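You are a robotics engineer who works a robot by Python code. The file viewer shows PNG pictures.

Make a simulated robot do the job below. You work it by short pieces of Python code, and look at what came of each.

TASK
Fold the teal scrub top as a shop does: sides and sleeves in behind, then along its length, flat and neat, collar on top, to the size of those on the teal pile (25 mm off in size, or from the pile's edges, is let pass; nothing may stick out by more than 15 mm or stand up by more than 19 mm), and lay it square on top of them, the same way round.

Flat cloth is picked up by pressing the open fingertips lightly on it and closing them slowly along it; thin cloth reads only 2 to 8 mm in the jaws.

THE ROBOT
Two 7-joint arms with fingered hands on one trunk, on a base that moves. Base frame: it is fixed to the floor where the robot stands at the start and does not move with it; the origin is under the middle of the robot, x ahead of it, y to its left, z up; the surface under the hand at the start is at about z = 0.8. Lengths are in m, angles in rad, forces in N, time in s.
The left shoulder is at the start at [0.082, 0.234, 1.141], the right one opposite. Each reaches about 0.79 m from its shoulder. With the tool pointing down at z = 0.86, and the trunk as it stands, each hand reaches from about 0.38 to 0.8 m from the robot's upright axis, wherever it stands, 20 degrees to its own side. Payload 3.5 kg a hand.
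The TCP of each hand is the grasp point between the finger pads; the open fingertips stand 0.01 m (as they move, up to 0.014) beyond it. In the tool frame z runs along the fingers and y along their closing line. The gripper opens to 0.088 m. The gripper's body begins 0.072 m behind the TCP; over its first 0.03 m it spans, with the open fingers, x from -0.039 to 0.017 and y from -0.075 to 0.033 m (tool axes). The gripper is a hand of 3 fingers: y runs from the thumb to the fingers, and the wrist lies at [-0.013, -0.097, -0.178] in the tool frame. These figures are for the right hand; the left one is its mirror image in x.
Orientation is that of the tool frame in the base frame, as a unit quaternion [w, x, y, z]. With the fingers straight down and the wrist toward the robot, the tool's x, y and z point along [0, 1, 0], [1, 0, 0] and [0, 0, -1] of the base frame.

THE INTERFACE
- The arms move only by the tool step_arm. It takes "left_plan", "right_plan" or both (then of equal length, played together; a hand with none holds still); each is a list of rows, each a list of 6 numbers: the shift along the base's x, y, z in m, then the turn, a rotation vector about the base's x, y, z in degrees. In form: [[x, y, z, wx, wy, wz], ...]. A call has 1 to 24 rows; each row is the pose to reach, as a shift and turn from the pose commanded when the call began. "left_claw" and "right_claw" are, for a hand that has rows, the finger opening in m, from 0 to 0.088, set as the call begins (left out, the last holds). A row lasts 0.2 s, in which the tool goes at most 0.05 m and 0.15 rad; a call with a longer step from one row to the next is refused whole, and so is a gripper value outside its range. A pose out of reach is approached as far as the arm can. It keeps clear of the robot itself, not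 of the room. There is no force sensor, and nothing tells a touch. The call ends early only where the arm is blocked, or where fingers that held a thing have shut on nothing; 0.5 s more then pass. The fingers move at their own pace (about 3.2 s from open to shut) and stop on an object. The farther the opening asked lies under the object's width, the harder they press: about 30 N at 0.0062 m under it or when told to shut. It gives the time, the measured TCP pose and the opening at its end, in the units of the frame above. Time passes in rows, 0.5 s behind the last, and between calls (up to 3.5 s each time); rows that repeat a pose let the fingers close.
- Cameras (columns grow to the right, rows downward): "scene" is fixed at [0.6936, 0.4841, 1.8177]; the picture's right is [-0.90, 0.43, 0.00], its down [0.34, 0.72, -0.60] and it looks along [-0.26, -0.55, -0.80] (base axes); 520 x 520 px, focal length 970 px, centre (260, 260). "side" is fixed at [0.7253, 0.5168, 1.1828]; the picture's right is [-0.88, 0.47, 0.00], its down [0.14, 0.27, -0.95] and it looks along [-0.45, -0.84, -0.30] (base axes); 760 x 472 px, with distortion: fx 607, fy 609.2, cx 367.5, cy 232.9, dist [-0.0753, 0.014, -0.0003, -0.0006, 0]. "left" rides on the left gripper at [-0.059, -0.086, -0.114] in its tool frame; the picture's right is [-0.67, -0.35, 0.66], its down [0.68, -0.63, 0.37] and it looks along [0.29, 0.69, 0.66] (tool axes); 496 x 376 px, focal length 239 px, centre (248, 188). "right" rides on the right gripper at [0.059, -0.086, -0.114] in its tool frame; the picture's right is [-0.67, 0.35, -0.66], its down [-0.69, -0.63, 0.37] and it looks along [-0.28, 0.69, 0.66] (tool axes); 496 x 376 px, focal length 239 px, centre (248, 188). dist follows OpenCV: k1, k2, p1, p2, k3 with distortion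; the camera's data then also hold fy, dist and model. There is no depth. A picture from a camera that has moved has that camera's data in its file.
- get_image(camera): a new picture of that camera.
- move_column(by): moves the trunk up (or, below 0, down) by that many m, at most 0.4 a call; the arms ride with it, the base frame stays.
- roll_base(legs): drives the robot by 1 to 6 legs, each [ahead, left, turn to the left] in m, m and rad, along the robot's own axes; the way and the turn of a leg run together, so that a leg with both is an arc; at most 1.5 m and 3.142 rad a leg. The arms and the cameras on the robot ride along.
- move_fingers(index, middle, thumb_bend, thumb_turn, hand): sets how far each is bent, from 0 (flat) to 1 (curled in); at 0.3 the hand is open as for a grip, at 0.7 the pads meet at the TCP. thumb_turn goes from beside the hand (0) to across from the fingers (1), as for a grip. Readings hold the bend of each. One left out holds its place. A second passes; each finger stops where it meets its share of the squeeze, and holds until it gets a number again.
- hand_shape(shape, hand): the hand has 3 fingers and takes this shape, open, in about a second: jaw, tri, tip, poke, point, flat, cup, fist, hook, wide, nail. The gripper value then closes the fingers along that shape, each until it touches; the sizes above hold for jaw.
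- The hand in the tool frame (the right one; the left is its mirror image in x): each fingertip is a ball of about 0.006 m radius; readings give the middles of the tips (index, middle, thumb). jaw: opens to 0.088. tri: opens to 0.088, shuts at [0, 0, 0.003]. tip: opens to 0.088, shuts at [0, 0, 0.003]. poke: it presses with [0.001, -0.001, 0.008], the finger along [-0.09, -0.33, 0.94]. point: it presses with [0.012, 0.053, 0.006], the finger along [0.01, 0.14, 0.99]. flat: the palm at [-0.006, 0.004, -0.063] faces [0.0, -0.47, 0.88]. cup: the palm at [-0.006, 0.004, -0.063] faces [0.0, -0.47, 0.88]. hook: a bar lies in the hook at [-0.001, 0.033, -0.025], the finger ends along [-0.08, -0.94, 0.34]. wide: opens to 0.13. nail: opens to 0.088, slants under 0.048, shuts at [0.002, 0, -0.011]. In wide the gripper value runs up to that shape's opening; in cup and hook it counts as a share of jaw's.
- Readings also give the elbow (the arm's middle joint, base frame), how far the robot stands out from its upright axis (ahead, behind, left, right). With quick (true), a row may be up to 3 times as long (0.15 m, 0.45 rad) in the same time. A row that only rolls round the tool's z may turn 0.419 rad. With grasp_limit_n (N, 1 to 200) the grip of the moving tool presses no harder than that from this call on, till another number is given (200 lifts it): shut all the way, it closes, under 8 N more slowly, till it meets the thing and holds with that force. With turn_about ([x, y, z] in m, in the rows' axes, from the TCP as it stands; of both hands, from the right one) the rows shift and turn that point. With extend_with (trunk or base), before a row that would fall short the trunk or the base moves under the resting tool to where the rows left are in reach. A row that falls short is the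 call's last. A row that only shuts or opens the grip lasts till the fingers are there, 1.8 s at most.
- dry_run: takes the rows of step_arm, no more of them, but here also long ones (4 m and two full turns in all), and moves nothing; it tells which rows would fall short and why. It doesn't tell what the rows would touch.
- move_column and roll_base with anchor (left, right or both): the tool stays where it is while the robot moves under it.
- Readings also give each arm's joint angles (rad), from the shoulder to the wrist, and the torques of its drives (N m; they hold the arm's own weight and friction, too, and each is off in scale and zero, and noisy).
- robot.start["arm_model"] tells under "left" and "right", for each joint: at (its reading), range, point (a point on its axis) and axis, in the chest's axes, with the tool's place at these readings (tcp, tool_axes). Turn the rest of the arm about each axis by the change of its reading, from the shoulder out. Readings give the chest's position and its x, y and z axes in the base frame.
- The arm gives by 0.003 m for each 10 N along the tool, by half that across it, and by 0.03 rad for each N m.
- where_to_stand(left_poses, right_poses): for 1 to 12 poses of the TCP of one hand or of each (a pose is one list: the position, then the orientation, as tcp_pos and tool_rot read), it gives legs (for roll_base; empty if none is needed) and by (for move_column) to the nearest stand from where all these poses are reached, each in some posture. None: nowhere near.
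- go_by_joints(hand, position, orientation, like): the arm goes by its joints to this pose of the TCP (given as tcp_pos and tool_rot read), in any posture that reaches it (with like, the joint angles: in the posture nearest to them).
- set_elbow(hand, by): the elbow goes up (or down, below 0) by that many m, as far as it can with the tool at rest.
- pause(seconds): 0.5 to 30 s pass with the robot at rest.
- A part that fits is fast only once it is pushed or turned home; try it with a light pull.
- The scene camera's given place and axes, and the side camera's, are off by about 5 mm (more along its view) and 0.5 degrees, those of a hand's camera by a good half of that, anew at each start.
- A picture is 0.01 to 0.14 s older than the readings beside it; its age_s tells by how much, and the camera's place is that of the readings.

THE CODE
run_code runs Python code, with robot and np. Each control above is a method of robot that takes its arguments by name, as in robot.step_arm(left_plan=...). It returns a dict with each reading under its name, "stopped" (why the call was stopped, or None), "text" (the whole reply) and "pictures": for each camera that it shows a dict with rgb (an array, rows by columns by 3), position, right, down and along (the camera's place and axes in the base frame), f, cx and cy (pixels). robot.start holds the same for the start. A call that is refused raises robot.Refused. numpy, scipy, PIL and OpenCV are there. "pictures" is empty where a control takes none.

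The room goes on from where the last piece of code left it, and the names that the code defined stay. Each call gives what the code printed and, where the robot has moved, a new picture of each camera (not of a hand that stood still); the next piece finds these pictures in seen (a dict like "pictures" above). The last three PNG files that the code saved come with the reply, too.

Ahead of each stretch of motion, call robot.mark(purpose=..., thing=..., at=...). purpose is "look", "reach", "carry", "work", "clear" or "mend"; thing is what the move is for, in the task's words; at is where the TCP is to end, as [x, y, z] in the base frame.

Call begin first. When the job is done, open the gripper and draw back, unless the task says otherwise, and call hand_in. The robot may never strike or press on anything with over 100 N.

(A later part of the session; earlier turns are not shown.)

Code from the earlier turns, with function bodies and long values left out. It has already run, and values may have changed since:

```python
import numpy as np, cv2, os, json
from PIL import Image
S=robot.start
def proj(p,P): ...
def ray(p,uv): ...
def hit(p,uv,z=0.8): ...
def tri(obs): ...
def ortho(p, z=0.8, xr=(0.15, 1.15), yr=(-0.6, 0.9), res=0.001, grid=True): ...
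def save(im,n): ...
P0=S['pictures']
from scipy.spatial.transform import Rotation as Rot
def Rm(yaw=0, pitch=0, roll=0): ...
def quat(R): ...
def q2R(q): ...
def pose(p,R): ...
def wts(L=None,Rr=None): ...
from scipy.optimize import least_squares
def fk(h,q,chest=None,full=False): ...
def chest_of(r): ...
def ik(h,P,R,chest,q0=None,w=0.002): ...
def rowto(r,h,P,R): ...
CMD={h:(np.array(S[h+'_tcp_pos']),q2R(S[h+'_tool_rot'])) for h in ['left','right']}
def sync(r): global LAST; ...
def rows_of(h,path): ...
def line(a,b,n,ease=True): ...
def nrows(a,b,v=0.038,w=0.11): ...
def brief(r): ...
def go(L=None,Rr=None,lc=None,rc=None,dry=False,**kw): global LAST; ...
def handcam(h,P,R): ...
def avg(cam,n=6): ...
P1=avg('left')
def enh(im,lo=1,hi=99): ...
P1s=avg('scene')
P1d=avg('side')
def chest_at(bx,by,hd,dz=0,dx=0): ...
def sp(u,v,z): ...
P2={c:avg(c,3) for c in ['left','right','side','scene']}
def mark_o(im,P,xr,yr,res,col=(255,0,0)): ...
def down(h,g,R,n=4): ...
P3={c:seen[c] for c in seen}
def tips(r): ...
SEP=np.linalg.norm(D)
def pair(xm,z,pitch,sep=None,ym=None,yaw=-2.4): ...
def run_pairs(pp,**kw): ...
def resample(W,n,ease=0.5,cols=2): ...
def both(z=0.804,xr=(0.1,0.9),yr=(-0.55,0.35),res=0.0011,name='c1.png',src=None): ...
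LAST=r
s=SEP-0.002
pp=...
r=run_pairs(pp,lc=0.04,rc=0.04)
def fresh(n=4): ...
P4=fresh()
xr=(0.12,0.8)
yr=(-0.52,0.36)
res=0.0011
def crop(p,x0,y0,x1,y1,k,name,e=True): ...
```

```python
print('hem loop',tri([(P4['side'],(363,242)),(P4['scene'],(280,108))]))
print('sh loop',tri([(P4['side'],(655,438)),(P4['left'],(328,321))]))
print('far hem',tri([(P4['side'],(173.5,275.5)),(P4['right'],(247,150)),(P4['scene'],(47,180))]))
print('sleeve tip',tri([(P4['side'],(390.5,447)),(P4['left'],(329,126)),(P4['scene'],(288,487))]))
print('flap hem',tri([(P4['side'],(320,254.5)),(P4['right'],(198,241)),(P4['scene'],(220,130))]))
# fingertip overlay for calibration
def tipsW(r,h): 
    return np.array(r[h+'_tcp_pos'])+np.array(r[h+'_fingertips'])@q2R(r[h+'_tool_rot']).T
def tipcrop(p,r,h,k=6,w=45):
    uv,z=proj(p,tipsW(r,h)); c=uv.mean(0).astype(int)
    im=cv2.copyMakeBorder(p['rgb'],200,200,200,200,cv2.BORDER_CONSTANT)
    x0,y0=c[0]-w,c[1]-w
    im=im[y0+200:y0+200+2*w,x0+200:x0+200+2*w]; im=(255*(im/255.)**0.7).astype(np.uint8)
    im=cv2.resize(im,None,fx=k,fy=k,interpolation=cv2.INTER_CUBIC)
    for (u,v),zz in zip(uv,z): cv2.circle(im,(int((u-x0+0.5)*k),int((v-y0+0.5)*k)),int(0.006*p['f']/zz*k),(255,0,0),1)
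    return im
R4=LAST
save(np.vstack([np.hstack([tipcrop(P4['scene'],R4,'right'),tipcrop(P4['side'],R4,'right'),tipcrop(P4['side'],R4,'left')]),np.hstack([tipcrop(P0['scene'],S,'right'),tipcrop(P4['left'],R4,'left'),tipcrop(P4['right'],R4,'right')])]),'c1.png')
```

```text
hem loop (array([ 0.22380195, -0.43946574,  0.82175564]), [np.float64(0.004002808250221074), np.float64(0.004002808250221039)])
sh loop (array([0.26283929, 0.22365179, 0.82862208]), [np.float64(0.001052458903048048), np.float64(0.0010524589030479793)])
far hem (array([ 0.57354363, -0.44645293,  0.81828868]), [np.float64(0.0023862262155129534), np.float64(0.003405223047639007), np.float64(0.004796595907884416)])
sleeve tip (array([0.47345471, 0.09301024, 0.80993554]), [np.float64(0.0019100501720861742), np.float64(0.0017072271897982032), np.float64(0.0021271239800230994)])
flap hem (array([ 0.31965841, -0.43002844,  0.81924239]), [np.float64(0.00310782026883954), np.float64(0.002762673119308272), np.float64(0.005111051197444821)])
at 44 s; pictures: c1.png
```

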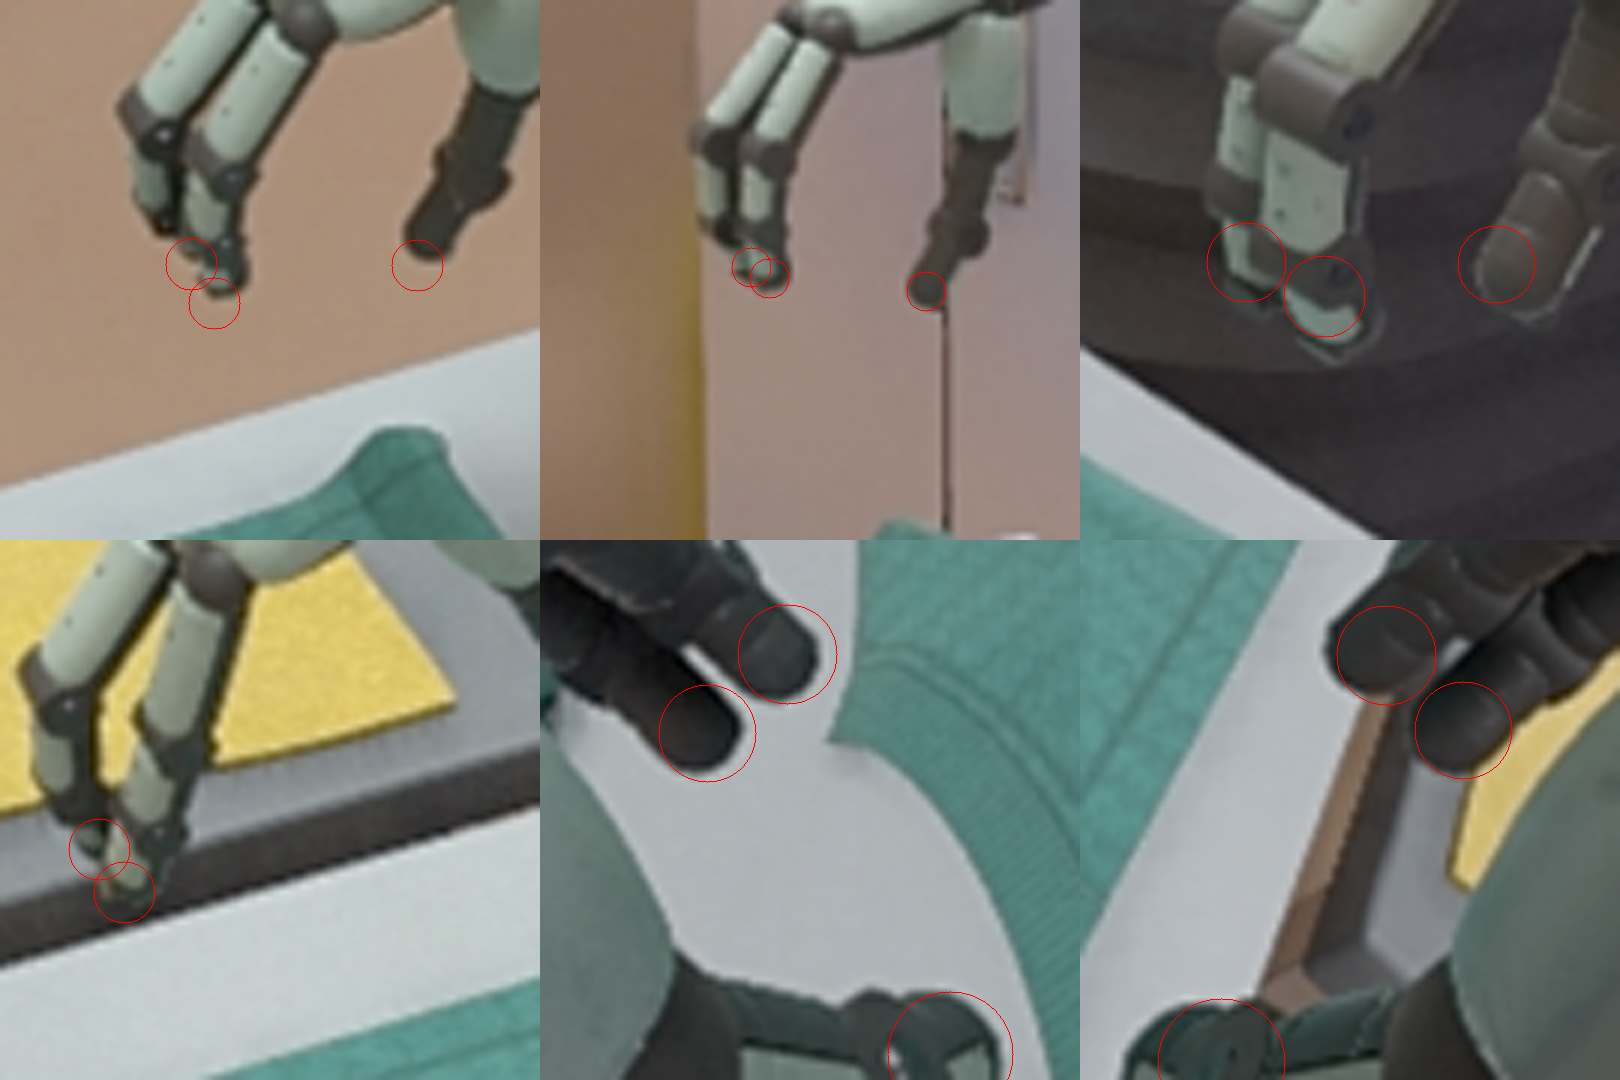

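```python
def corr(p,c):
    B=np.array([p['right'],p['down'],p['along']]).T
    B2=B@Rot.from_rotvec(c[:3]).as_matrix(); q=dict(p)
    q['right'],q['down'],q['along']=B2.T; q['position']=p['position']+B@c[3:]; return q
def edgepts(p,A,B,n=14,w=7):
    # subpixel cloth/table edge near the projected segment A-B
    im=p['rgb'].astype(np.float32); f=(im[...,0]/ (im[...,1]+3)); lum=im[...,0]
    out=[]
    for t in np.linspace(0.08,0.92,n):
        X=A+(B-A)*t; (uv,z)=proj(p,X); uv2,_=proj(p,X+(B-A)*0.01)
        if z<0.05 or not(w+2<uv[0]<im.shape[1]-w-2 and w+2<uv[1]<im.shape[0]-w-2): continue
        d=uv2-uv;d/=np.linalg.norm(d);nn=np.array([-d[1],d[0]])
        s=np.arange(-w,w+0.01,0.25); pts=uv+np.outer(s,nn)
        g=lambda ch: cv2.remap(ch,pts[None,:,0].astype(np.float32),pts[None,:,1].astype(np.float32),cv2.INTER_LINEAR)[0]
        a=g(f);l=g(lum)
        e0,e1=a[:4].mean(),a[-4:].mean()
        lo,hi=min(e0,e1),max(e0,e1)
        if not(lo<0.62 and 0.88<hi<1.08): continue
        l0,l1=l[:4].mean(),l[-4:].mean()
        if max(l0,l1)<75 or min(l0,l1)<22: continue
        m=(l0+l1)/2; k=np.where((l[:-1]-m)*(l[1:]-m)<=0)[0]
        if len(k)!=1: continue
        out.append(pts[k[0]]+nn*0.125)
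    return out
poly=np.array([[0.297,-0.42],[0.316,-0.003],[0.267,-0.02],[0.19,0.115],[0.373,0.224],[0.49,0.263],[0.68,0.253],[0.796,0.203],[0.968,0.075],[0.877,-0.042],[0.82,-0.025],[0.799,-0.44]])
segs=[(0,1),(1,2),(2,3),(3,4),(4,5),(6,7),(7,8),(8,9),(9,10),(10,11),(11,0)]
views=[('scene',P1s),('side',P1d),('left',P0['left']),('right',P0['right']),('left',P2['left']),('right',P2['right']),('left',P3['left']),('right',P3['right'])]
E=[]
for vi,(c,p) in enumerate(views):
    for si,(i,j) in enumerate(segs):
        for uv in edgepts(p,np.r_[poly[i],0.802],np.r_[poly[j],0.802],w=9 if vi in(0,4,5,6,7) else 6): E.append((vi,si,uv))
from collections import Counter; print(Counter((v,s) for v,s,_ in E))
TP=[]
def addtip(c,p,r,h,i,du,dv):
    X=tipsW(r,h)[i]; TP.append((c,p,X,proj(p,X)[0]+[du,dv]))
addtip('scene',P4['scene'],R4,'right',2,1.5,-4.8);addtip('scene',P4['scene'],R4,'right',0,1.2,-4.6);addtip('scene',P0['scene'],S,'right',0,0.7,-3.5)
addtip('side',P4['side'],R4,'right',2,0.5,-0.3);addtip('side',P4['side'],R4,'right',0,0,-0.4);addtip('side',P4['side'],R4,'left',2,2.5,1.8);addtip('side',P4['side'],R4,'left',1,2.3,2.2)
addtip('left',P4['left'],R4,'left',0,-1.8,0);addtip('left',P4['left'],R4,'left',1,-1.4,-1);addtip('right',P4['right'],R4,'right',0,-1.6,-1);addtip('right',P4['right'],R4,'right',1,-1.2,-0.3)
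cams=['scene','side','left','right']
def res_(x):
    C={c:x[6*i:6*i+6] for i,c in enumerate(cams)}; pl=poly+x[24:].reshape(-1,2); out=[]
    vs=[corr(p,C[c]) for c,p in views]
    for vi,si,uv in E:
        i,j=segs[si]; X=hit(vs[vi],uv,0.8015); d=pl[j]-pl[i];d/=np.linalg.norm(d)
        e=(X[0]-pl[i][0])*d[1]-(X[1]-pl[i][1])*d[0]
        out.append(e/(0.001+1.0*np.linalg.norm(X-vs[vi]['position'])/vs[vi]['f']))
    for c,p,X,uv in TP: out+=list((proj(corr(p,C[c]),X)[0]-uv)/1.0)
    for c in cams:
        k=1 if c in('scene','side') else 0.6
        out+=list(C[c][:3]/(0.007*k))+list(C[c][3:]/(0.005*k))
    out+=list(x[24:]/0.02)
    return np.array(out)
s=least_squares(res_,np.zeros(24+poly.size),loss='soft_l1')
CAL={c:s.x[6*i:6*i+6] for i,c in enumerate(cams)}
for c in cams: print(c,np.round(np.degrees(CAL[c][:3]),2),np.round(CAL[c][3:]*1000,1))
PL=poly+s.x[24:].reshape(-1,2);print(np.round(PL,4)); rr=res_(s.x); print(np.sqrt(np.mean(rr[:len(E)]**2)),np.round(rr[len(E):len(E)+2*len(TP)],1))
```

```text
Counter({(0, 0): 14, (0, 1): 14, (1, 1): 14, (2, 4): 14, (2, 6): 14, (4, 6): 14, (0, 2): 13, (2, 7): 13, (6, 6): 13, (1, 2): 12, (3, 9): 12, (4, 5): 11, (0, 10): 10, (2, 8): 10, (0, 3): 9, (2, 5): 9, (4, 7): 9, (3, 8): 8, (5, 9): 8, (2, 9): 7, (3, 7): 7, (2, 3): 6, (7, 9): 6, (5, 10): 5, (3, 10): 4, (1, 9): 3, (6, 5): 3, (1, 0): 1, (7, 10): 1})
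scene [-0.32  0.07 -0.39] [-2.3 -4.5 12.2]
side [-0.2   0.02  0.05] [-1.  -2.6  3.4]
left [-0.26  0.14  0.01] [0.6 0.4 6. ]
right [-0.26  0.18  0.15] [0.7 0.2 5. ]
[[ 0.3001 -0.4222]
 [ 0.3186 -0.0044]
 [ 0.2679 -0.025 ]
 [ 0.1861  0.1196]
 [ 0.3702  0.2248]
 [ 0.4903  0.2619]
 [ 0.6801  0.2533]
 [ 0.7972  0.2035]
 [ 0.9653  0.085 ]
 [ 0.8714 -0.0477]
 [ 0.8198 -0.024 ]
 [ 0.8001 -0.4406]]
0.22665016077690042 [ 0.5  1.   0.5  0.6 -1.  -0.5 -0.2 -0.5  0.2 -0.3 -0.3 -0.7 -0.  -0.9
  0.5 -1.1 -0.4  0.4 -0.2  0.1 -0.2 -0.3]
at 44 s; pictures: none, as the robot has not moved
```

```python
def cal(P): return {c:corr(P[c],CAL[c]) for c in P}
def fresh(n=4,cs=('left','right','side','scene')): return cal({c:avg(c,n) for c in cs})
Q=cal(P4)
def pt(name,*obs,Q_=None):
    X,e=tri([((Q_ or Q)[c],uv) for c,uv in obs]); print(name,np.round(X,4),np.round(e,4)); return X
pt('hem loop',('side',(363,242)),('scene',(280,108)))
pt('sh loop',('side',(655,438)),('left',(328,321)))
pt('far hem',('side',(173.5,275.5)),('right',(247,150)),('scene',(47,180)))
pt('sleeve tip',('side',(390.5,447)),('left',(329,126)),('scene',(288,487)))
pt('flap hem',('side',(320,254.5)),('right',(198,241)),('scene',(220,130)))
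pt('far armpit',('side',(222,421.5)),('left',(350,45)),('scene',(134,441)))
pt('far sleeve low',('side',(173,421.5)),('left',(345,37)),('scene',(90,442)))
for uv in [(259,217.5),(296,318),(333,343),(279,84)]: print(np.round(hit(Q['left'],uv,0.803),3))
p1=corr(P1,CAL['left']);p0=corr(P0['left'],CAL['left']);p4=Q['left'];p2=corr(P2['left'],CAL['left'])
print('Ltip',tri([(p0,(174.5,332.8)),(p1,(303.9,240.1))]))
print('Lsh',tri([(p0,(151.7,329.8)),(p1,(276.9,220.5))]))
for z in [0.83,0.84]:
    pts={k:hit(p1,(260+u/5-.5,40+v/5-.5),z)[:2] for k,(u,v) in dict(Lt=(222,1003),Rt=(648,1030),Ls=(87,905),Rs=(888,908),Lf=(175,310),Rf=(812,72),Lm=(125,600),Rm=(862,550)).items()}
    print(z,{k:np.round(v,3).tolist() for k,v in pts.items()})
    print(' tips',np.linalg.norm(pts['Lt']-pts['Rt']),'w',np.linalg.norm(pts['Ls']-pts['Rs']),np.linalg.norm(pts['Lf']-pts['Rf']),'len',np.linalg.norm((pts['Lt']+pts['Rt']-pts['Lf']-pts['Rf'])/2))
def quad(Q,z=0.804,xr=(0.12,0.8),yr=(-0.52,0.36),res=0.0011,name='c1.png'):
    save(np.vstack([np.hstack([ortho(Q['scene'],z,xr,yr,res),ortho(Q['side'],z,xr,yr,res)]),np.hstack([ortho(Q['left'],z,xr,yr,res),ortho(Q['right'],z,xr,yr,res)])]),name)
quad(Q)
save(np.hstack([crop(P4['left'],110,130,230,310,5,None),crop(P2['left'],60,196,240,376,5,None)]),'c2.png')
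```

```text
hem loop [ 0.2294 -0.4317  0.8235] [0.0031 0.0031]
sh loop [0.2643 0.2226 0.8299] [0.0006 0.0006]
far hem [ 0.5736 -0.4473  0.8158] [0.0013 0.0003 0.0014]
sleeve tip [0.473  0.0932 0.8099] [0.0035 0.0047 0.0032]
flap hem [ 0.3214 -0.4301  0.8172] [0.0022 0.0012 0.0016]
far armpit [ 0.6048 -0.0363  0.803 ] [0.0016 0.0003 0.0017]
far sleeve low [ 0.6507 -0.0574  0.8016] [0.0031 0.0023 0.0019]
[0.445 0.255 0.803]
[0.297 0.261 0.803]
[0.262 0.238 0.803]
[0.749 0.07  0.803]
Ltip (array([0.52044498, 0.55328503, 0.8219347 ]), [np.float64(0.0025028816033489214), np.float64(0.002502881603348743)])
Lsh (array([0.5564162 , 0.61118433, 0.83890165]), [np.float64(0.0023011522640861795), np.float64(0.0023011522640858807)])
0.83 {'Lt': [0.517, 0.55], 'Rt': [0.513, 0.406], 'Ls': [0.557, 0.619], 'Rs': [0.549, 0.345], 'Lf': [0.875, 0.61], 'Rf': [0.863, 0.341], 'Lm': [0.706, 0.619], 'Rm': [0.663, 0.342]}
 tips 0.14417154348872427 w 0.273726220080271 0.2700389641518581 len 0.35435965052803337
0.84 {'Lt': [0.515, 0.544], 'Rt': [0.511, 0.404], 'Ls': [0.554, 0.612], 'Rs': [0.546, 0.345], 'Lf': [0.864, 0.603], 'Rf': [0.853, 0.34], 'Lm': [0.7, 0.612], 'Rm': [0.657, 0.341]}
 tips 0.14065694962409395 w 0.2670533603022397 0.2634559917867638 len 0.345721120180914
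at 44 s; pictures: c1.png, c2.png
```

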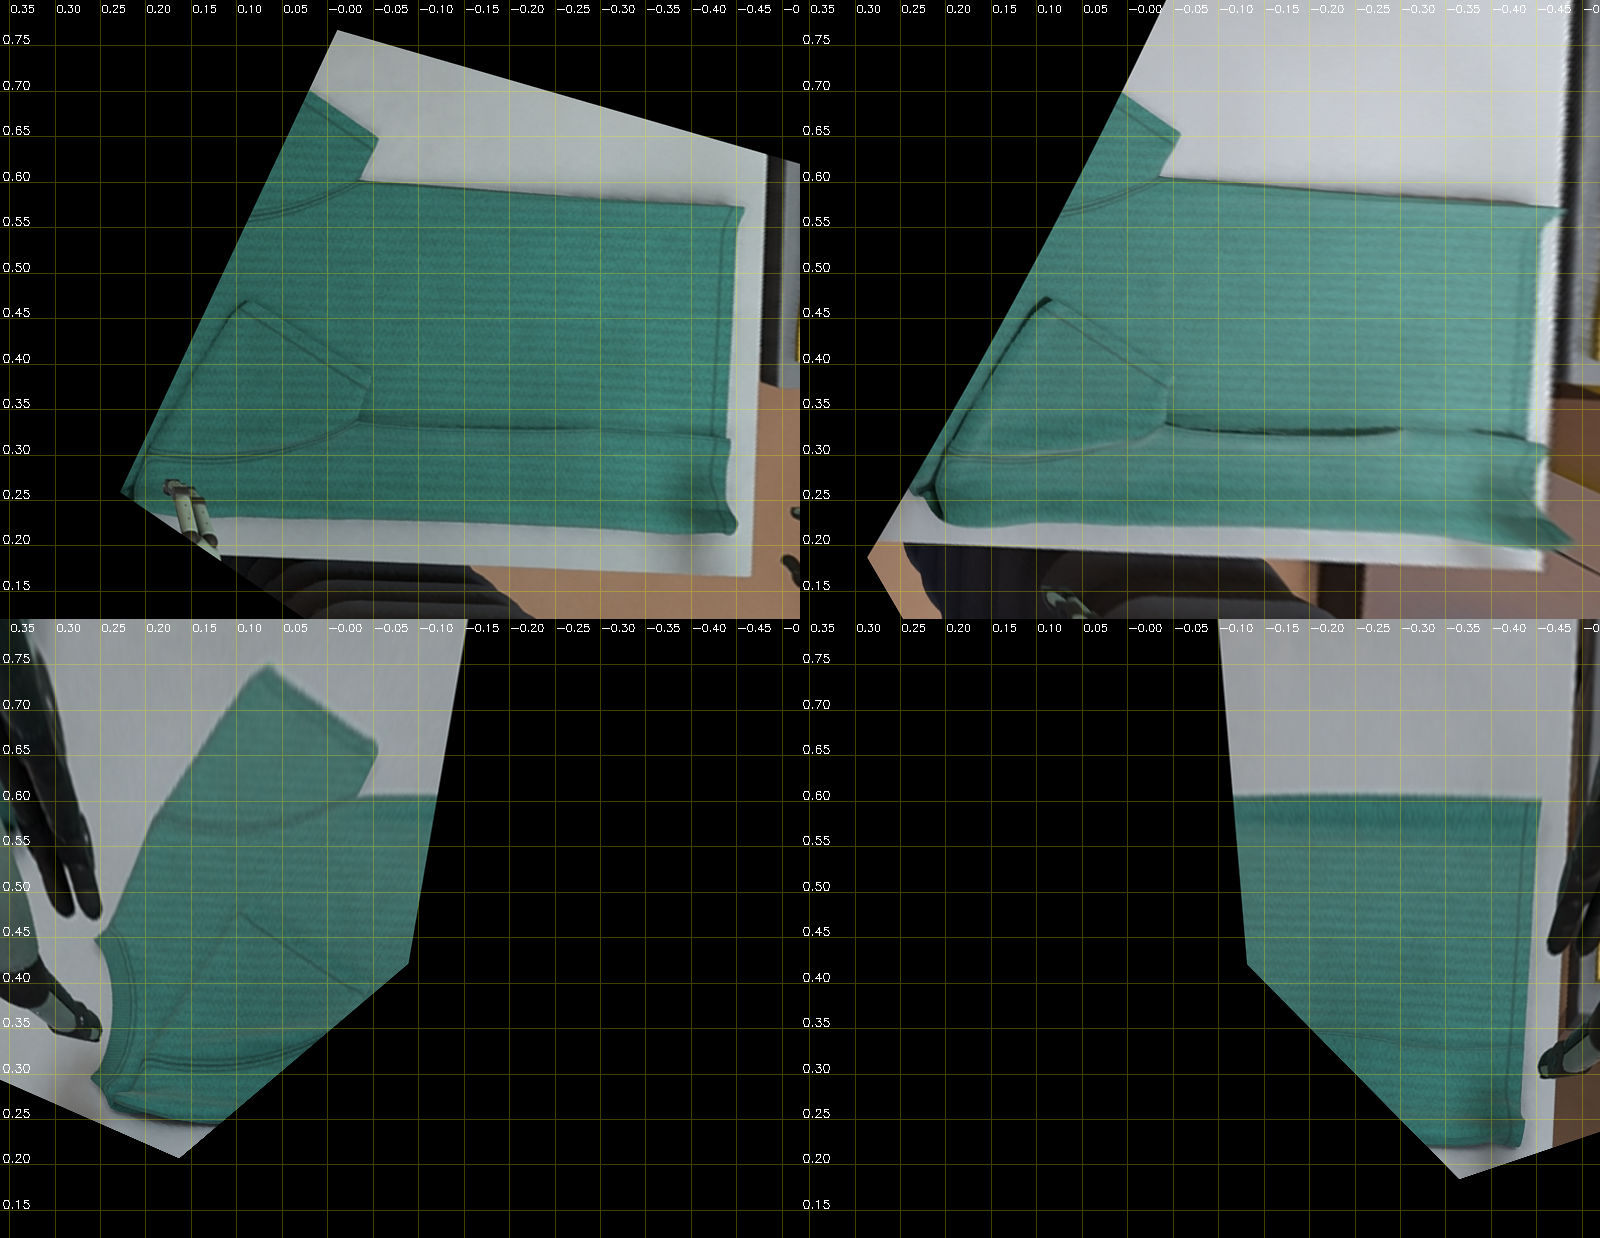

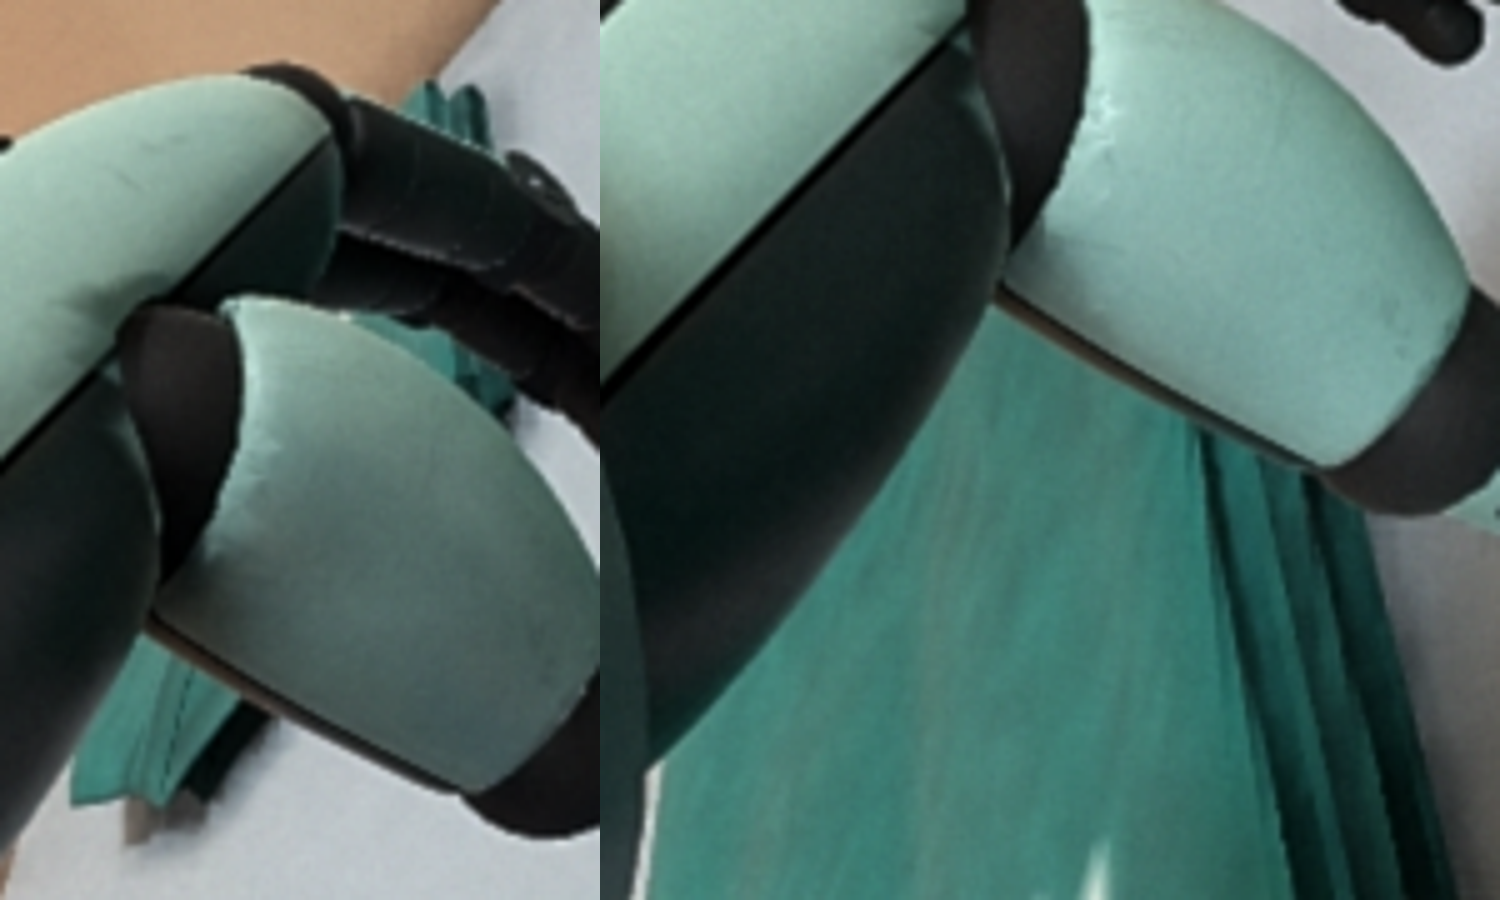

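```python
RG=Rm(-3.2)
robot.mark(purpose='reach',thing='teal scrub top, far sleeve and hem corner',at=[0.71,0.07,0.812])
TL=(np.array([0.66,0.07,1.01]),RG);TR=(np.array([0.56,-0.418,1.01]),RG)
n=max(nrows(CMD['left'],TL),nrows(CMD['right'],TR))
L=line(CMD['left'],TL,n);Rr=line(CMD['right'],TR,n)
d=go(L,Rr,dry=True)
if 'every row' in d['text']:
    r=go(L,Rr,lc=0.042,rc=0.042)
    r=robot.move_column(by=-0.125);sync(r);brief(r)
    Q=fresh();quad(Q,xr=(0.2,0.88))
```

```text
every row is in reach
left fingertips at the last pose, as now bent (base frame): [[0.685, 0.064, 1.007], [0.686, 0.078, 1.007], [0.634, 0.072, 1.008]]
right fingertips at the last pose, as now bent (base frame): [[0.586, -0.414, 1.007], [0.585, -0.428, 1.007], [0.533, -0.416, 1.007]]
stopped: None t 47.4
  left [0.66   0.0705 1.0095] w 0.0416 q [ 1.34  0.72 -1.29  1.05  1.37 -1.04  1.03] elb [0.314, 0.23, 1.235] tq [14.79, 4.15, 4.9, 0.04, 0.05, 0.12, -0.02]
  right [ 0.5599 -0.4177  1.0099] w 0.0418 q [ 0.68  0.56 -0.15  1.52  1.   -1.72  0.84] elb [0.2, -0.483, 1.079] tq [11.55, 6.59, 4.39, 3.92, -0.1, 0.16, -0.04]
  base [-0.0227, -0.1024, -0.037] chest [-0.034, -0.1028, 1.26] [0.9984, -0.0368, -0.0427] [-0.335, 0.119] [0.73, 0.24, 0.41, 0.44]
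stopped: None t 49.5
  left [0.6596 0.071  0.8866] w 0.0416 q [ 1.18  0.76 -0.82  1.32  1.18 -1.38  1.11] elb [0.326, 0.256, 1.045] tq [13.24, 3.99, 5.0, 1.71, -0.06, 0.13, -0.02]
  right [ 0.559  -0.4178  0.8866] w 0.0418 q [ 0.71  0.69 -0.17  1.71  1.11 -1.79  0.99] elb [0.213, -0.514, 0.947] tq [10.16, 6.56, 4.62, 3.22, -0.18, 0.2, -0.09]
  base [-0.0227, -0.1024, -0.037] chest [0.0015, -0.1042, 1.1325] [0.9863, -0.0363, -0.1611] [-0.21, 0.244] [0.73, 0.24, 0.45, 0.48]
at 50 s; pictures: scene, right, left, side, c1.png
```

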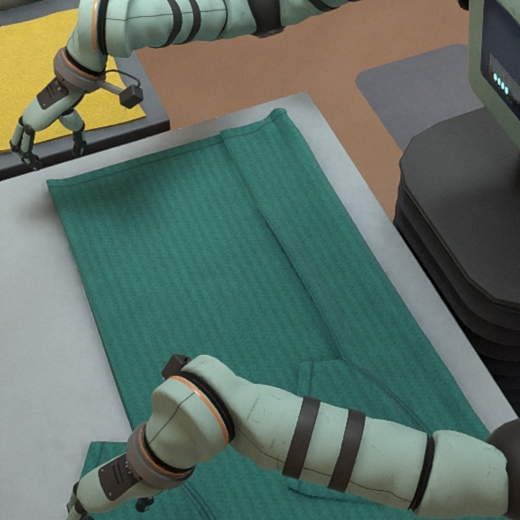

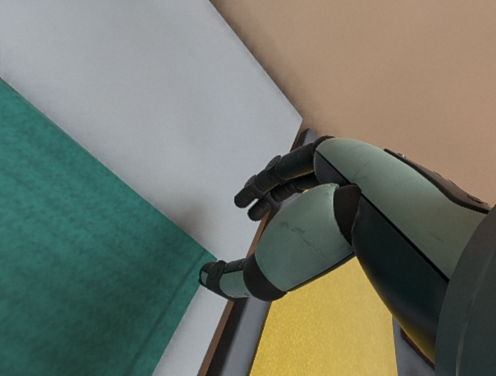

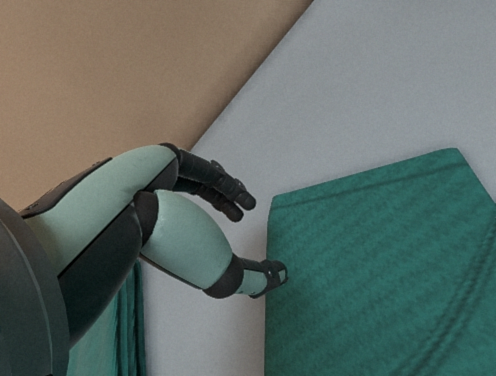

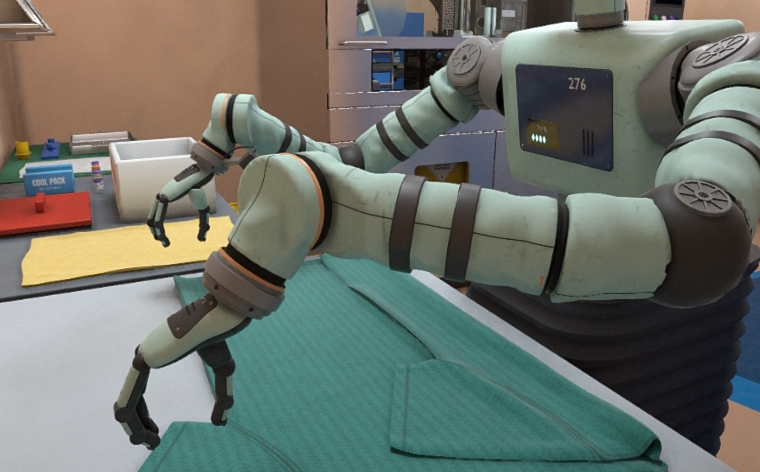

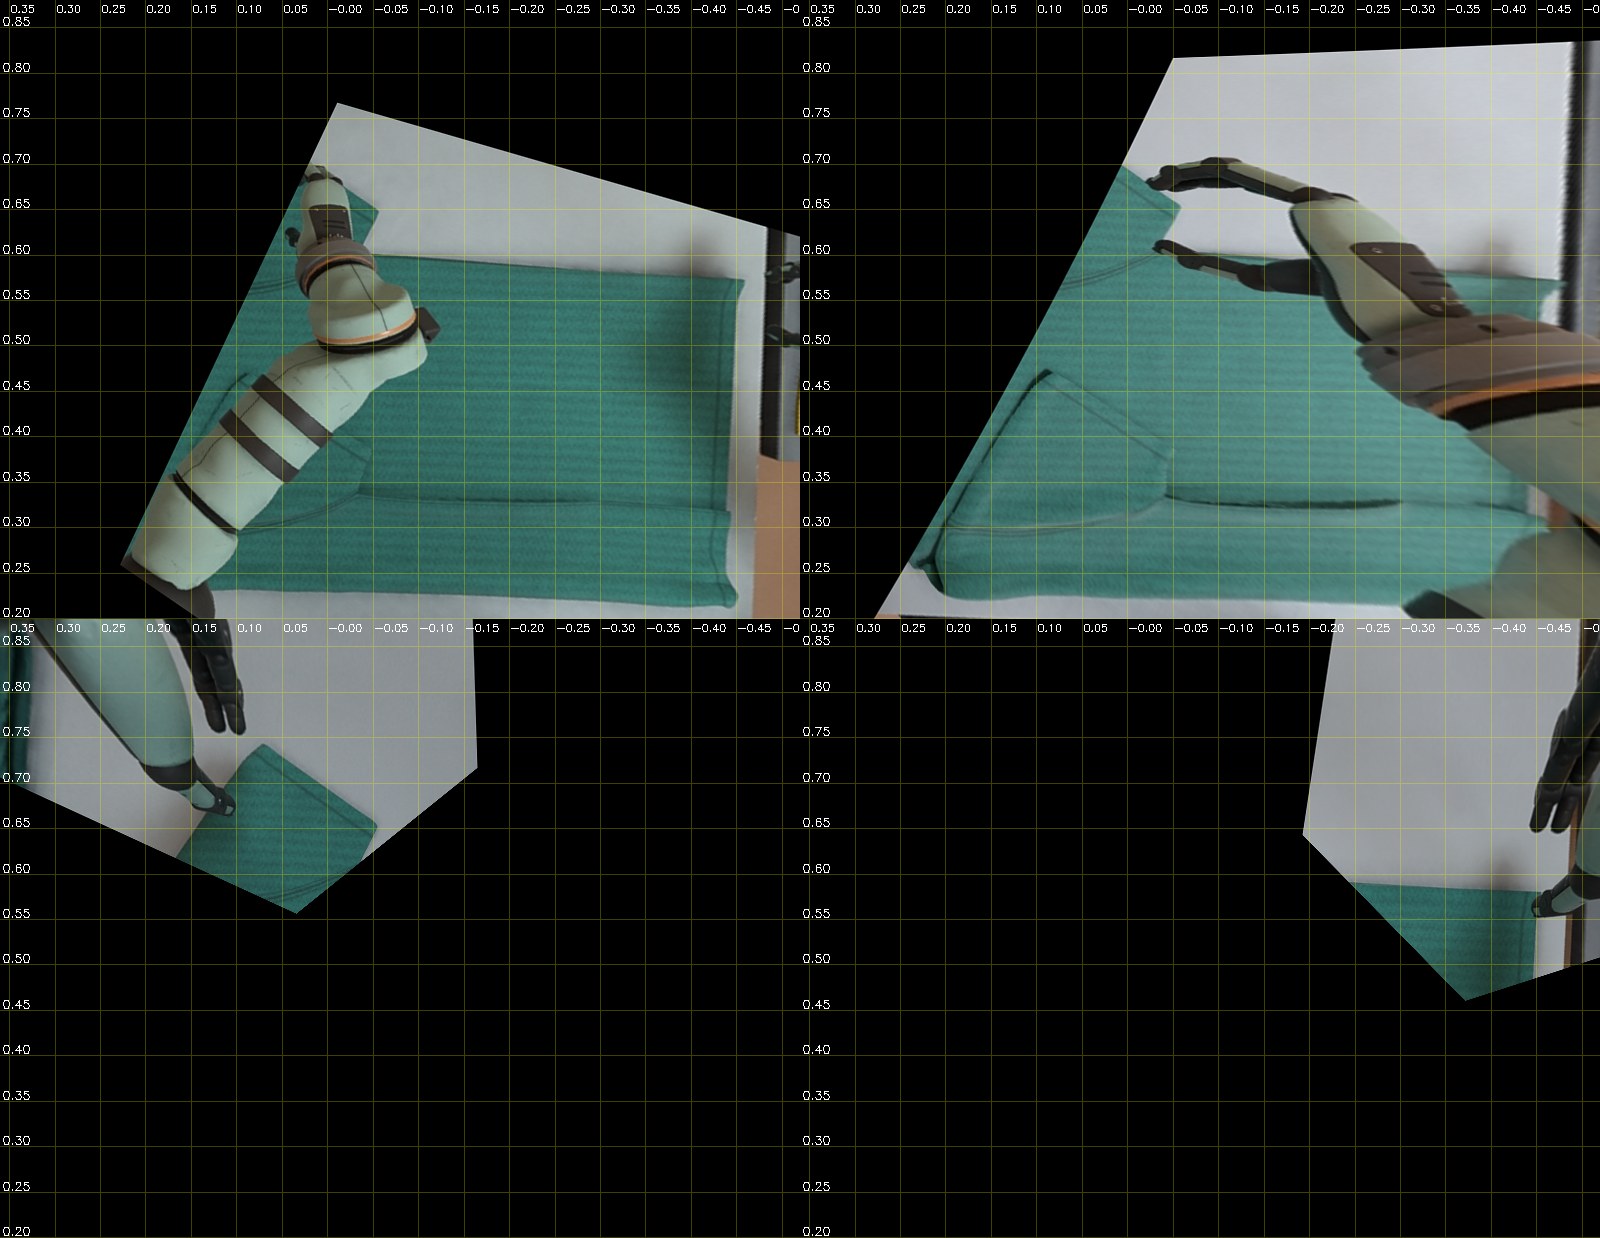

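```python
gL=np.array([0.704,0.071,0.809]); gR=np.array([0.567,-0.420,0.8085])
robot.mark(purpose='reach',thing='teal scrub top, far sleeve and hem corner',at=gL.tolist())
L=down('left',gL,RG,4);Rr=down('right',gR,RG,4)
r=go(L,Rr);tips(r)
robot.mark(purpose='work',thing='teal scrub top, pinch sleeve and hem corner',at=(gL-[0.018,0,0]).tolist())
sh=[0,0.001,0.003,0.0055,0.008,0.0105,0.013,0.0155,0.017,0.018,0.018,0.018]
r=go([(gL-[s,0,0],RG) for s in sh],[(gR-[s,0,0],RG) for s in sh],lc=0,rc=0);tips(r)
```

```text
stopped: None t 51.2
  left [0.7046 0.0701 0.8126] w 0.0418 q [ 1.22  0.54 -0.85  0.82  1.07 -1.06  0.81] elb [0.341, 0.193, 1.028] tq [7.96, 3.22, 1.07, 0.19, 0.32, -0.56, -0.08]
  right [ 0.5671 -0.4206  0.8106] w 0.0416 q [ 0.64  0.64 -0.23  1.56  0.93 -1.52  0.84] elb [0.199, -0.502, 0.926] tq [7.1, 5.12, 2.74, 1.78, 0.08, -0.33, -0.14]
  base [-0.0228, -0.1024, -0.037] chest [-0.001, -0.1043, 1.133] [0.9867, -0.0364, -0.1586] [-0.21, 0.244] [0.77, 0.24, 0.38, 0.47]
left [[-0.0051, 0.0268, 0.0027], [0.0079, 0.0271, 0.0026], [-0.0003, -0.0268, 0.0018]] [0.51, 0.51, 0.51, 1.0] [ 0.07 -0.25 -0.04] [ 0.0006 -0.0009  0.0036]
right [[0.0053, 0.0275, 0.0029], [-0.0094, 0.0272, 0.0031], [-0.0005, -0.0261, 0.0014]] [0.51, 0.51, 0.51, 1.0] [-0.07  0.25  0.12] [ 0.0001 -0.0006  0.0021]
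stopped: None t 56.1
  left [0.6876 0.0702 0.8128] w 0.0 q [ 1.17  0.6  -0.85  0.98  1.05 -1.13  0.92] elb [0.333, 0.213, 1.02] tq [7.69, 2.51, 1.16, 0.35, 0.52, -0.44, -0.09]
  right [ 0.5499 -0.4198  0.8102] w 0.0 q [ 0.59  0.65 -0.21  1.65  0.94 -1.54  0.87] elb [0.184, -0.509, 0.92] tq [5.56, 5.75, 2.59, 1.52, 0.13, -0.66, -0.17]
  base [-0.0227, -0.1024, -0.037] chest [-0.0003, -0.1041, 1.1327] [0.9865, -0.0363, -0.1594] [-0.21, 0.244] [0.74, 0.24, 0.4, 0.47]
left [[-0.0053, 0.0023, 0.0034], [0.0096, -0.0023, 0.0032], [-0.0004, -0.0087, 0.0026]] [0.71, 0.72, 0.69, 1.0] [ 0.16 -0.    0.12] [ 0.0016 -0.0008  0.0038]
right [[0.0057, -0.003, 0.0015], [-0.0087, -0.0043, 0.0017], [-0.0001, -0.0135, 0.0017]] [0.72, 0.73, 0.62, 1.0] [ 0.08 -0.08  0.12] [0.0009 0.0002 0.0017]
at 56 s; pictures: scene, right, left, side
```

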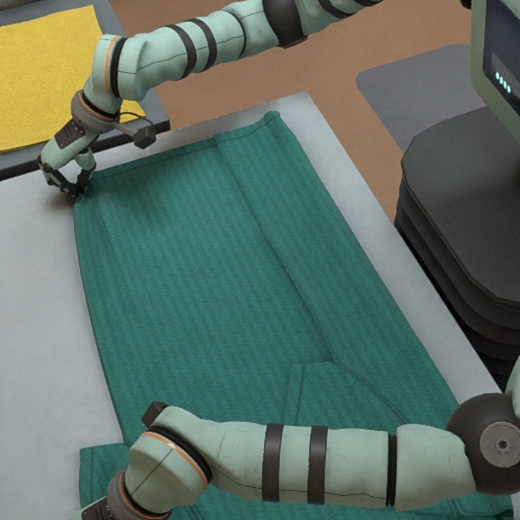

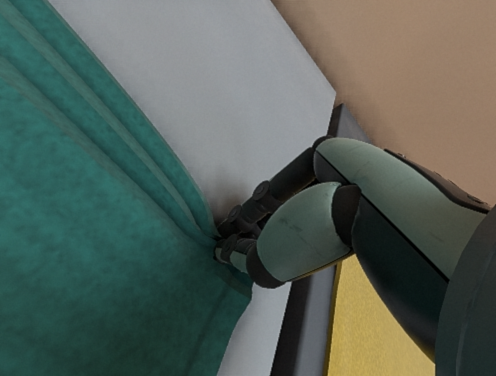

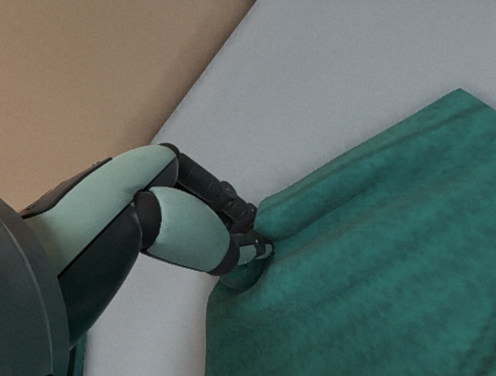

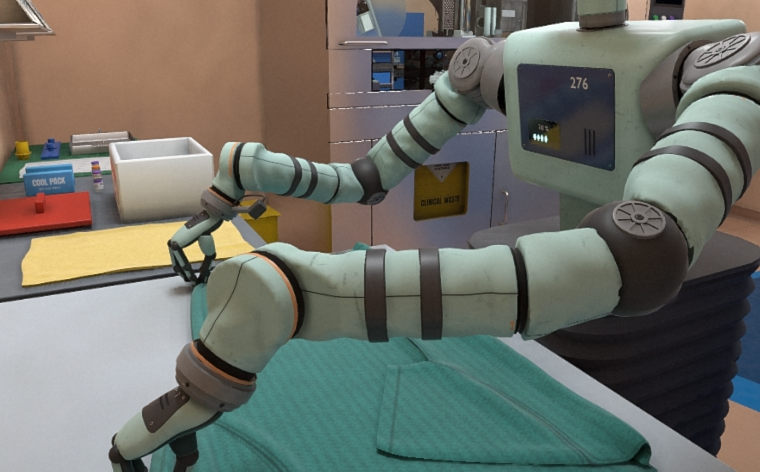

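```python
Q=fresh();quad(Q,xr=(0.2,0.88))
save(np.hstack([crop(Q['left'],150,120,400,376,3,None),crop(Q['right'],80,120,330,376,3,None)]),'c2.png')
```

```text
at 56 s; pictures: c1.png, c2.png
```

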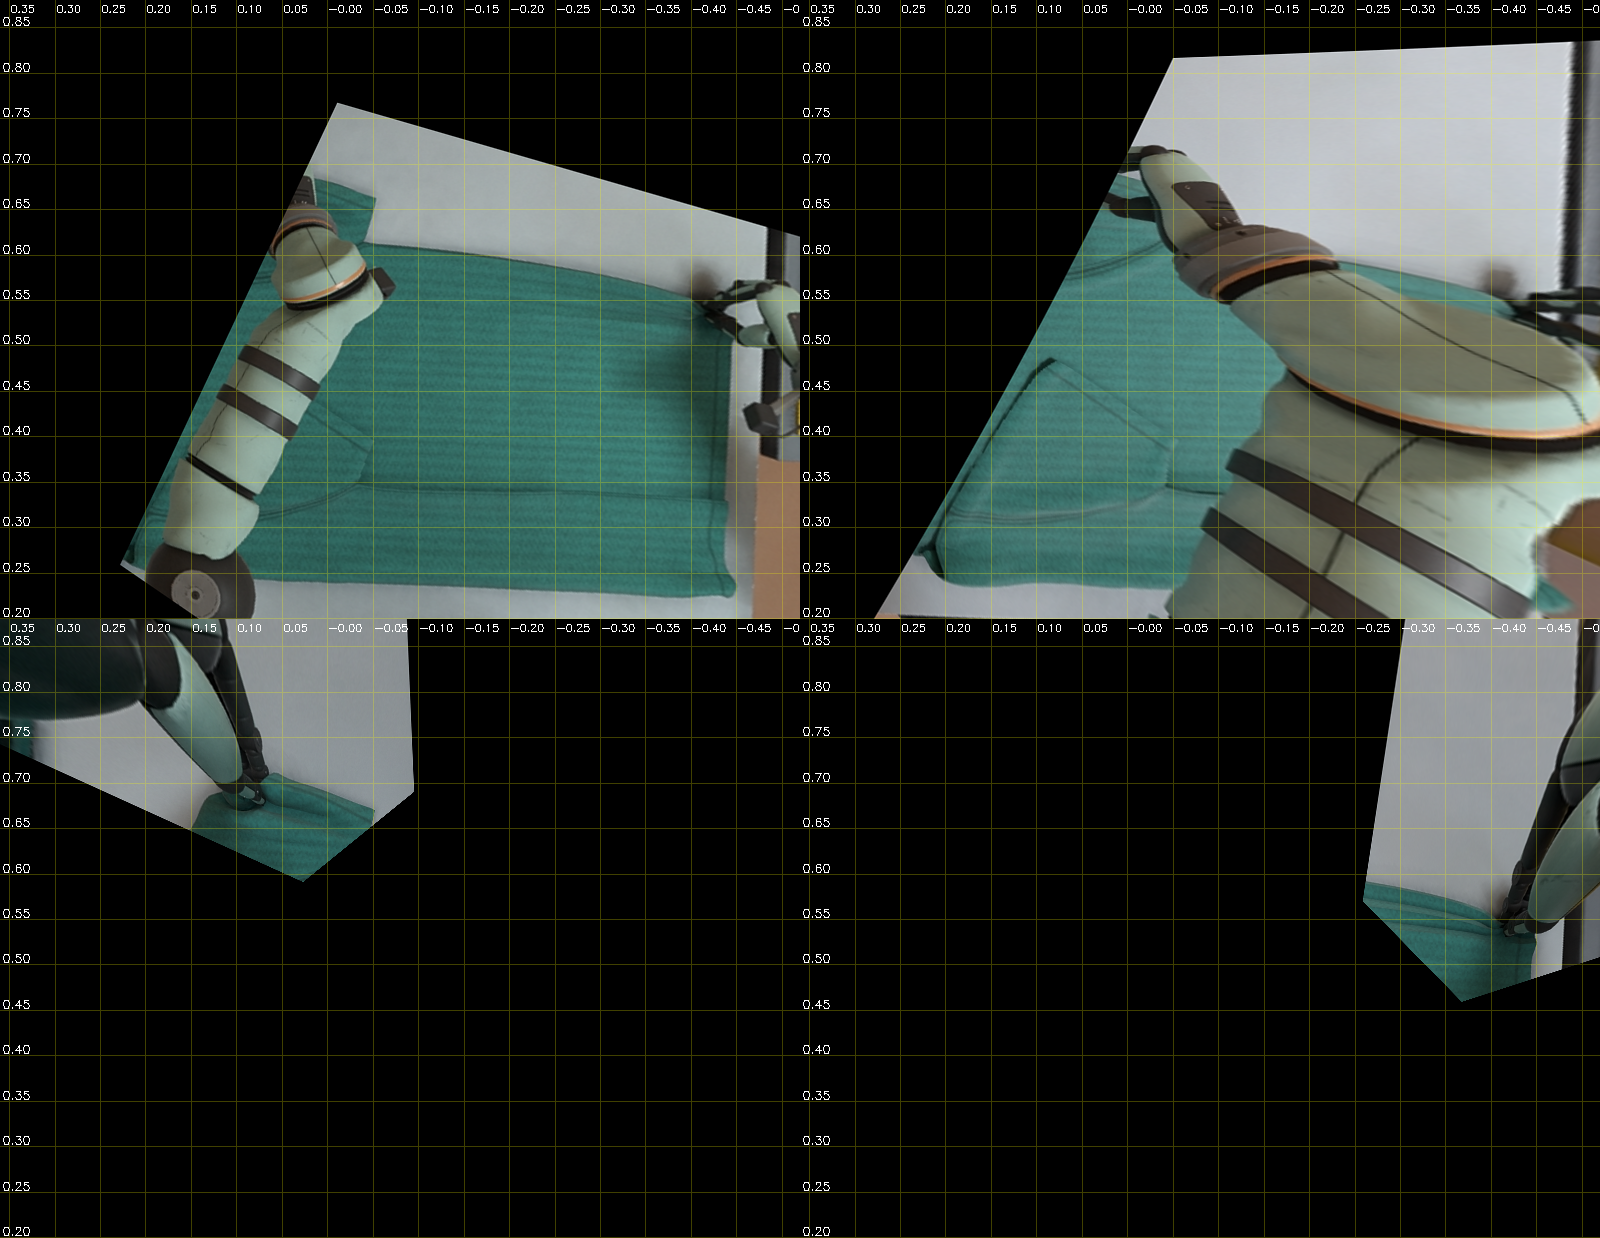

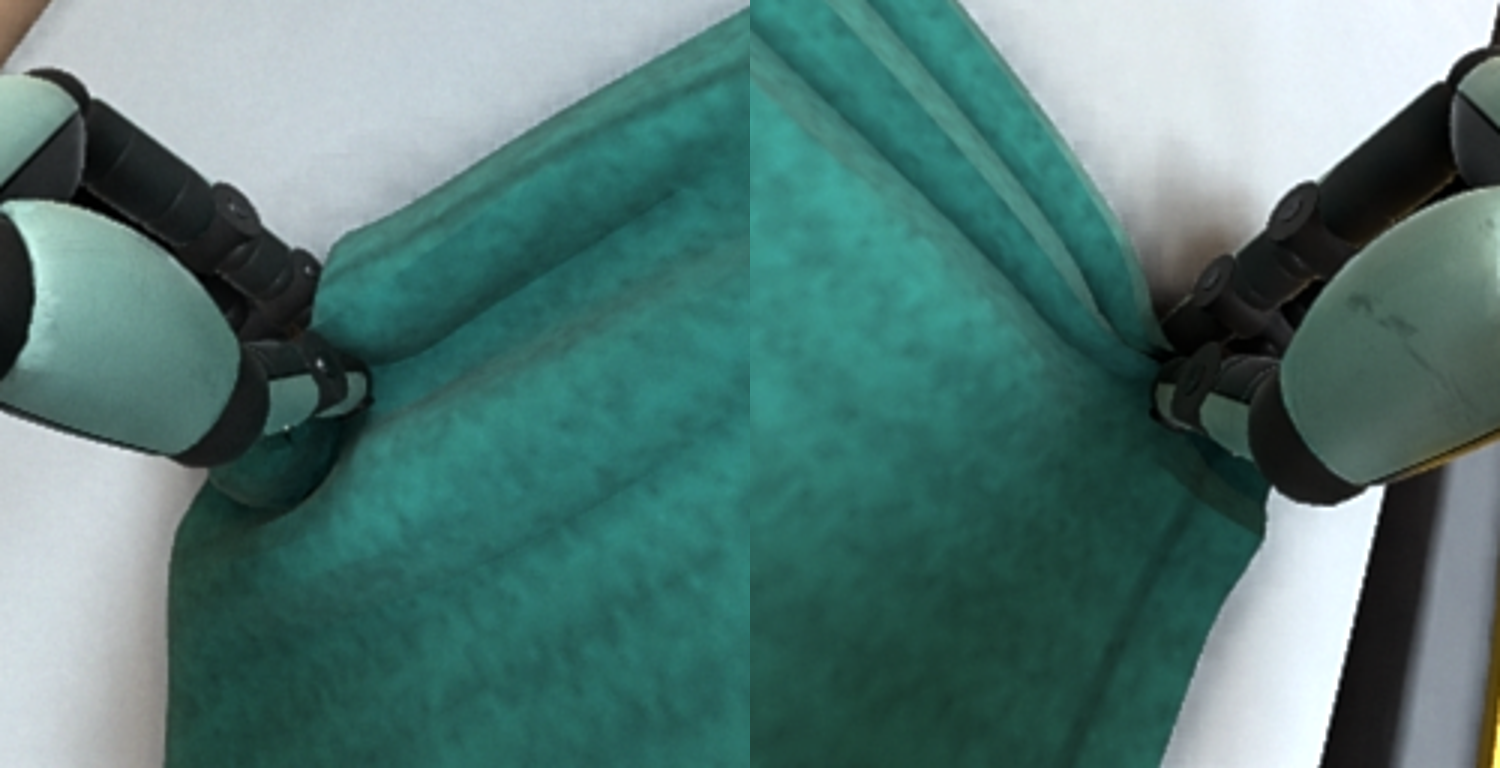

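```python
TH=np.radians(-3.2); U=np.array([-np.sin(TH),np.cos(TH),0]); V=np.array([np.cos(TH),np.sin(TH),0])
HEM=np.array([0.344,-0.437,0])
def uv_(P): d=np.array(P)-HEM; return d@U,d@V
uL,vL=uv_(CMD['left'][0]);uR,vR=uv_(CMD['right'][0]);print(uL,vL,uR,vR)
F=0.142
def arc(u,v0,v1,z0,z1,h,t,p1):
    th=np.pi*t; c=(v0+v1)/2; r_=(v0-v1)/2
    return (sp(u,c+r_*np.cos(th),z0+(z1-z0)*t+h*np.sin(th)),Rm(-3.2,p1*min(1,max(0,(t-0.1)/0.75))))
ts=np.linspace(0,1,21)[1:]; ts=0.6*ts+0.4*(3*ts**2-2*ts**3)
vL1=2*F-(vL-0.005)+0.012; vR1=2*F-(vR-0.008)+0.002
L=[arc(uL-0.002,vL,vL1,0.812,0.84,0.125,t,35) for t in ts];Rr=[arc(uR,vR,vR1,0.811,0.834,0.04,t,42) for t in ts]
print(L[-1][0],Rr[-1][0],[round(np.linalg.norm(a[0]-b[0]),3) for a,b in zip(L,Rr)])
robot.mark(purpose='work',thing='teal scrub top, fold the second side and sleeve in',at=L[-1][0].tolist())
d=go(L,Rr,dry=True)
if 'every row' in d['text']:
    r=go(L,Rr);tips(r)
    Q=fresh();quad(Q,xr=(0.12,0.8))
```

```text
0.5262988629121084 0.31310941681371024 0.02841690151469227 0.2037313910724223
[0.36117662 0.08715732 0.84      ] [ 0.43571413 -0.41366634  0.834     ] [np.float64(0.508), np.float64(0.508), np.float64(0.507), np.float64(0.507), np.float64(0.506), np.float64(0.506), np.float64(0.505), np.float64(0.504), np.float64(0.504), np.float64(0.504), np.float64(0.504), np.float64(0.504), np.float64(0.504), np.float64(0.505), np.float64(0.506), np.float64(0.506), np.float64(0.506), np.float64(0.506), np.float64(0.506), np.float64(0.506)]
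left hand would fall short: row 13, 14, 15, 16, 17, 18, 19, 20 (row 13: joint 4 at its end (1 is at the shoulder); short by 0.007 m and 0.017 rad; another posture of the arm reaches the last pose; with extend_with the robot looks for a place from which the rows are in reach)
left fingertips at the last pose, as now bent (base frame): [[0.364, 0.081, 0.837], [0.362, 0.096, 0.835], [0.356, 0.087, 0.831]]
right fingertips at the last pose, as now bent (base frame): [[0.436, -0.409, 0.829], [0.434, -0.423, 0.828], [0.428, -0.413, 0.822]]
at 56 s; pictures: scene, side
```

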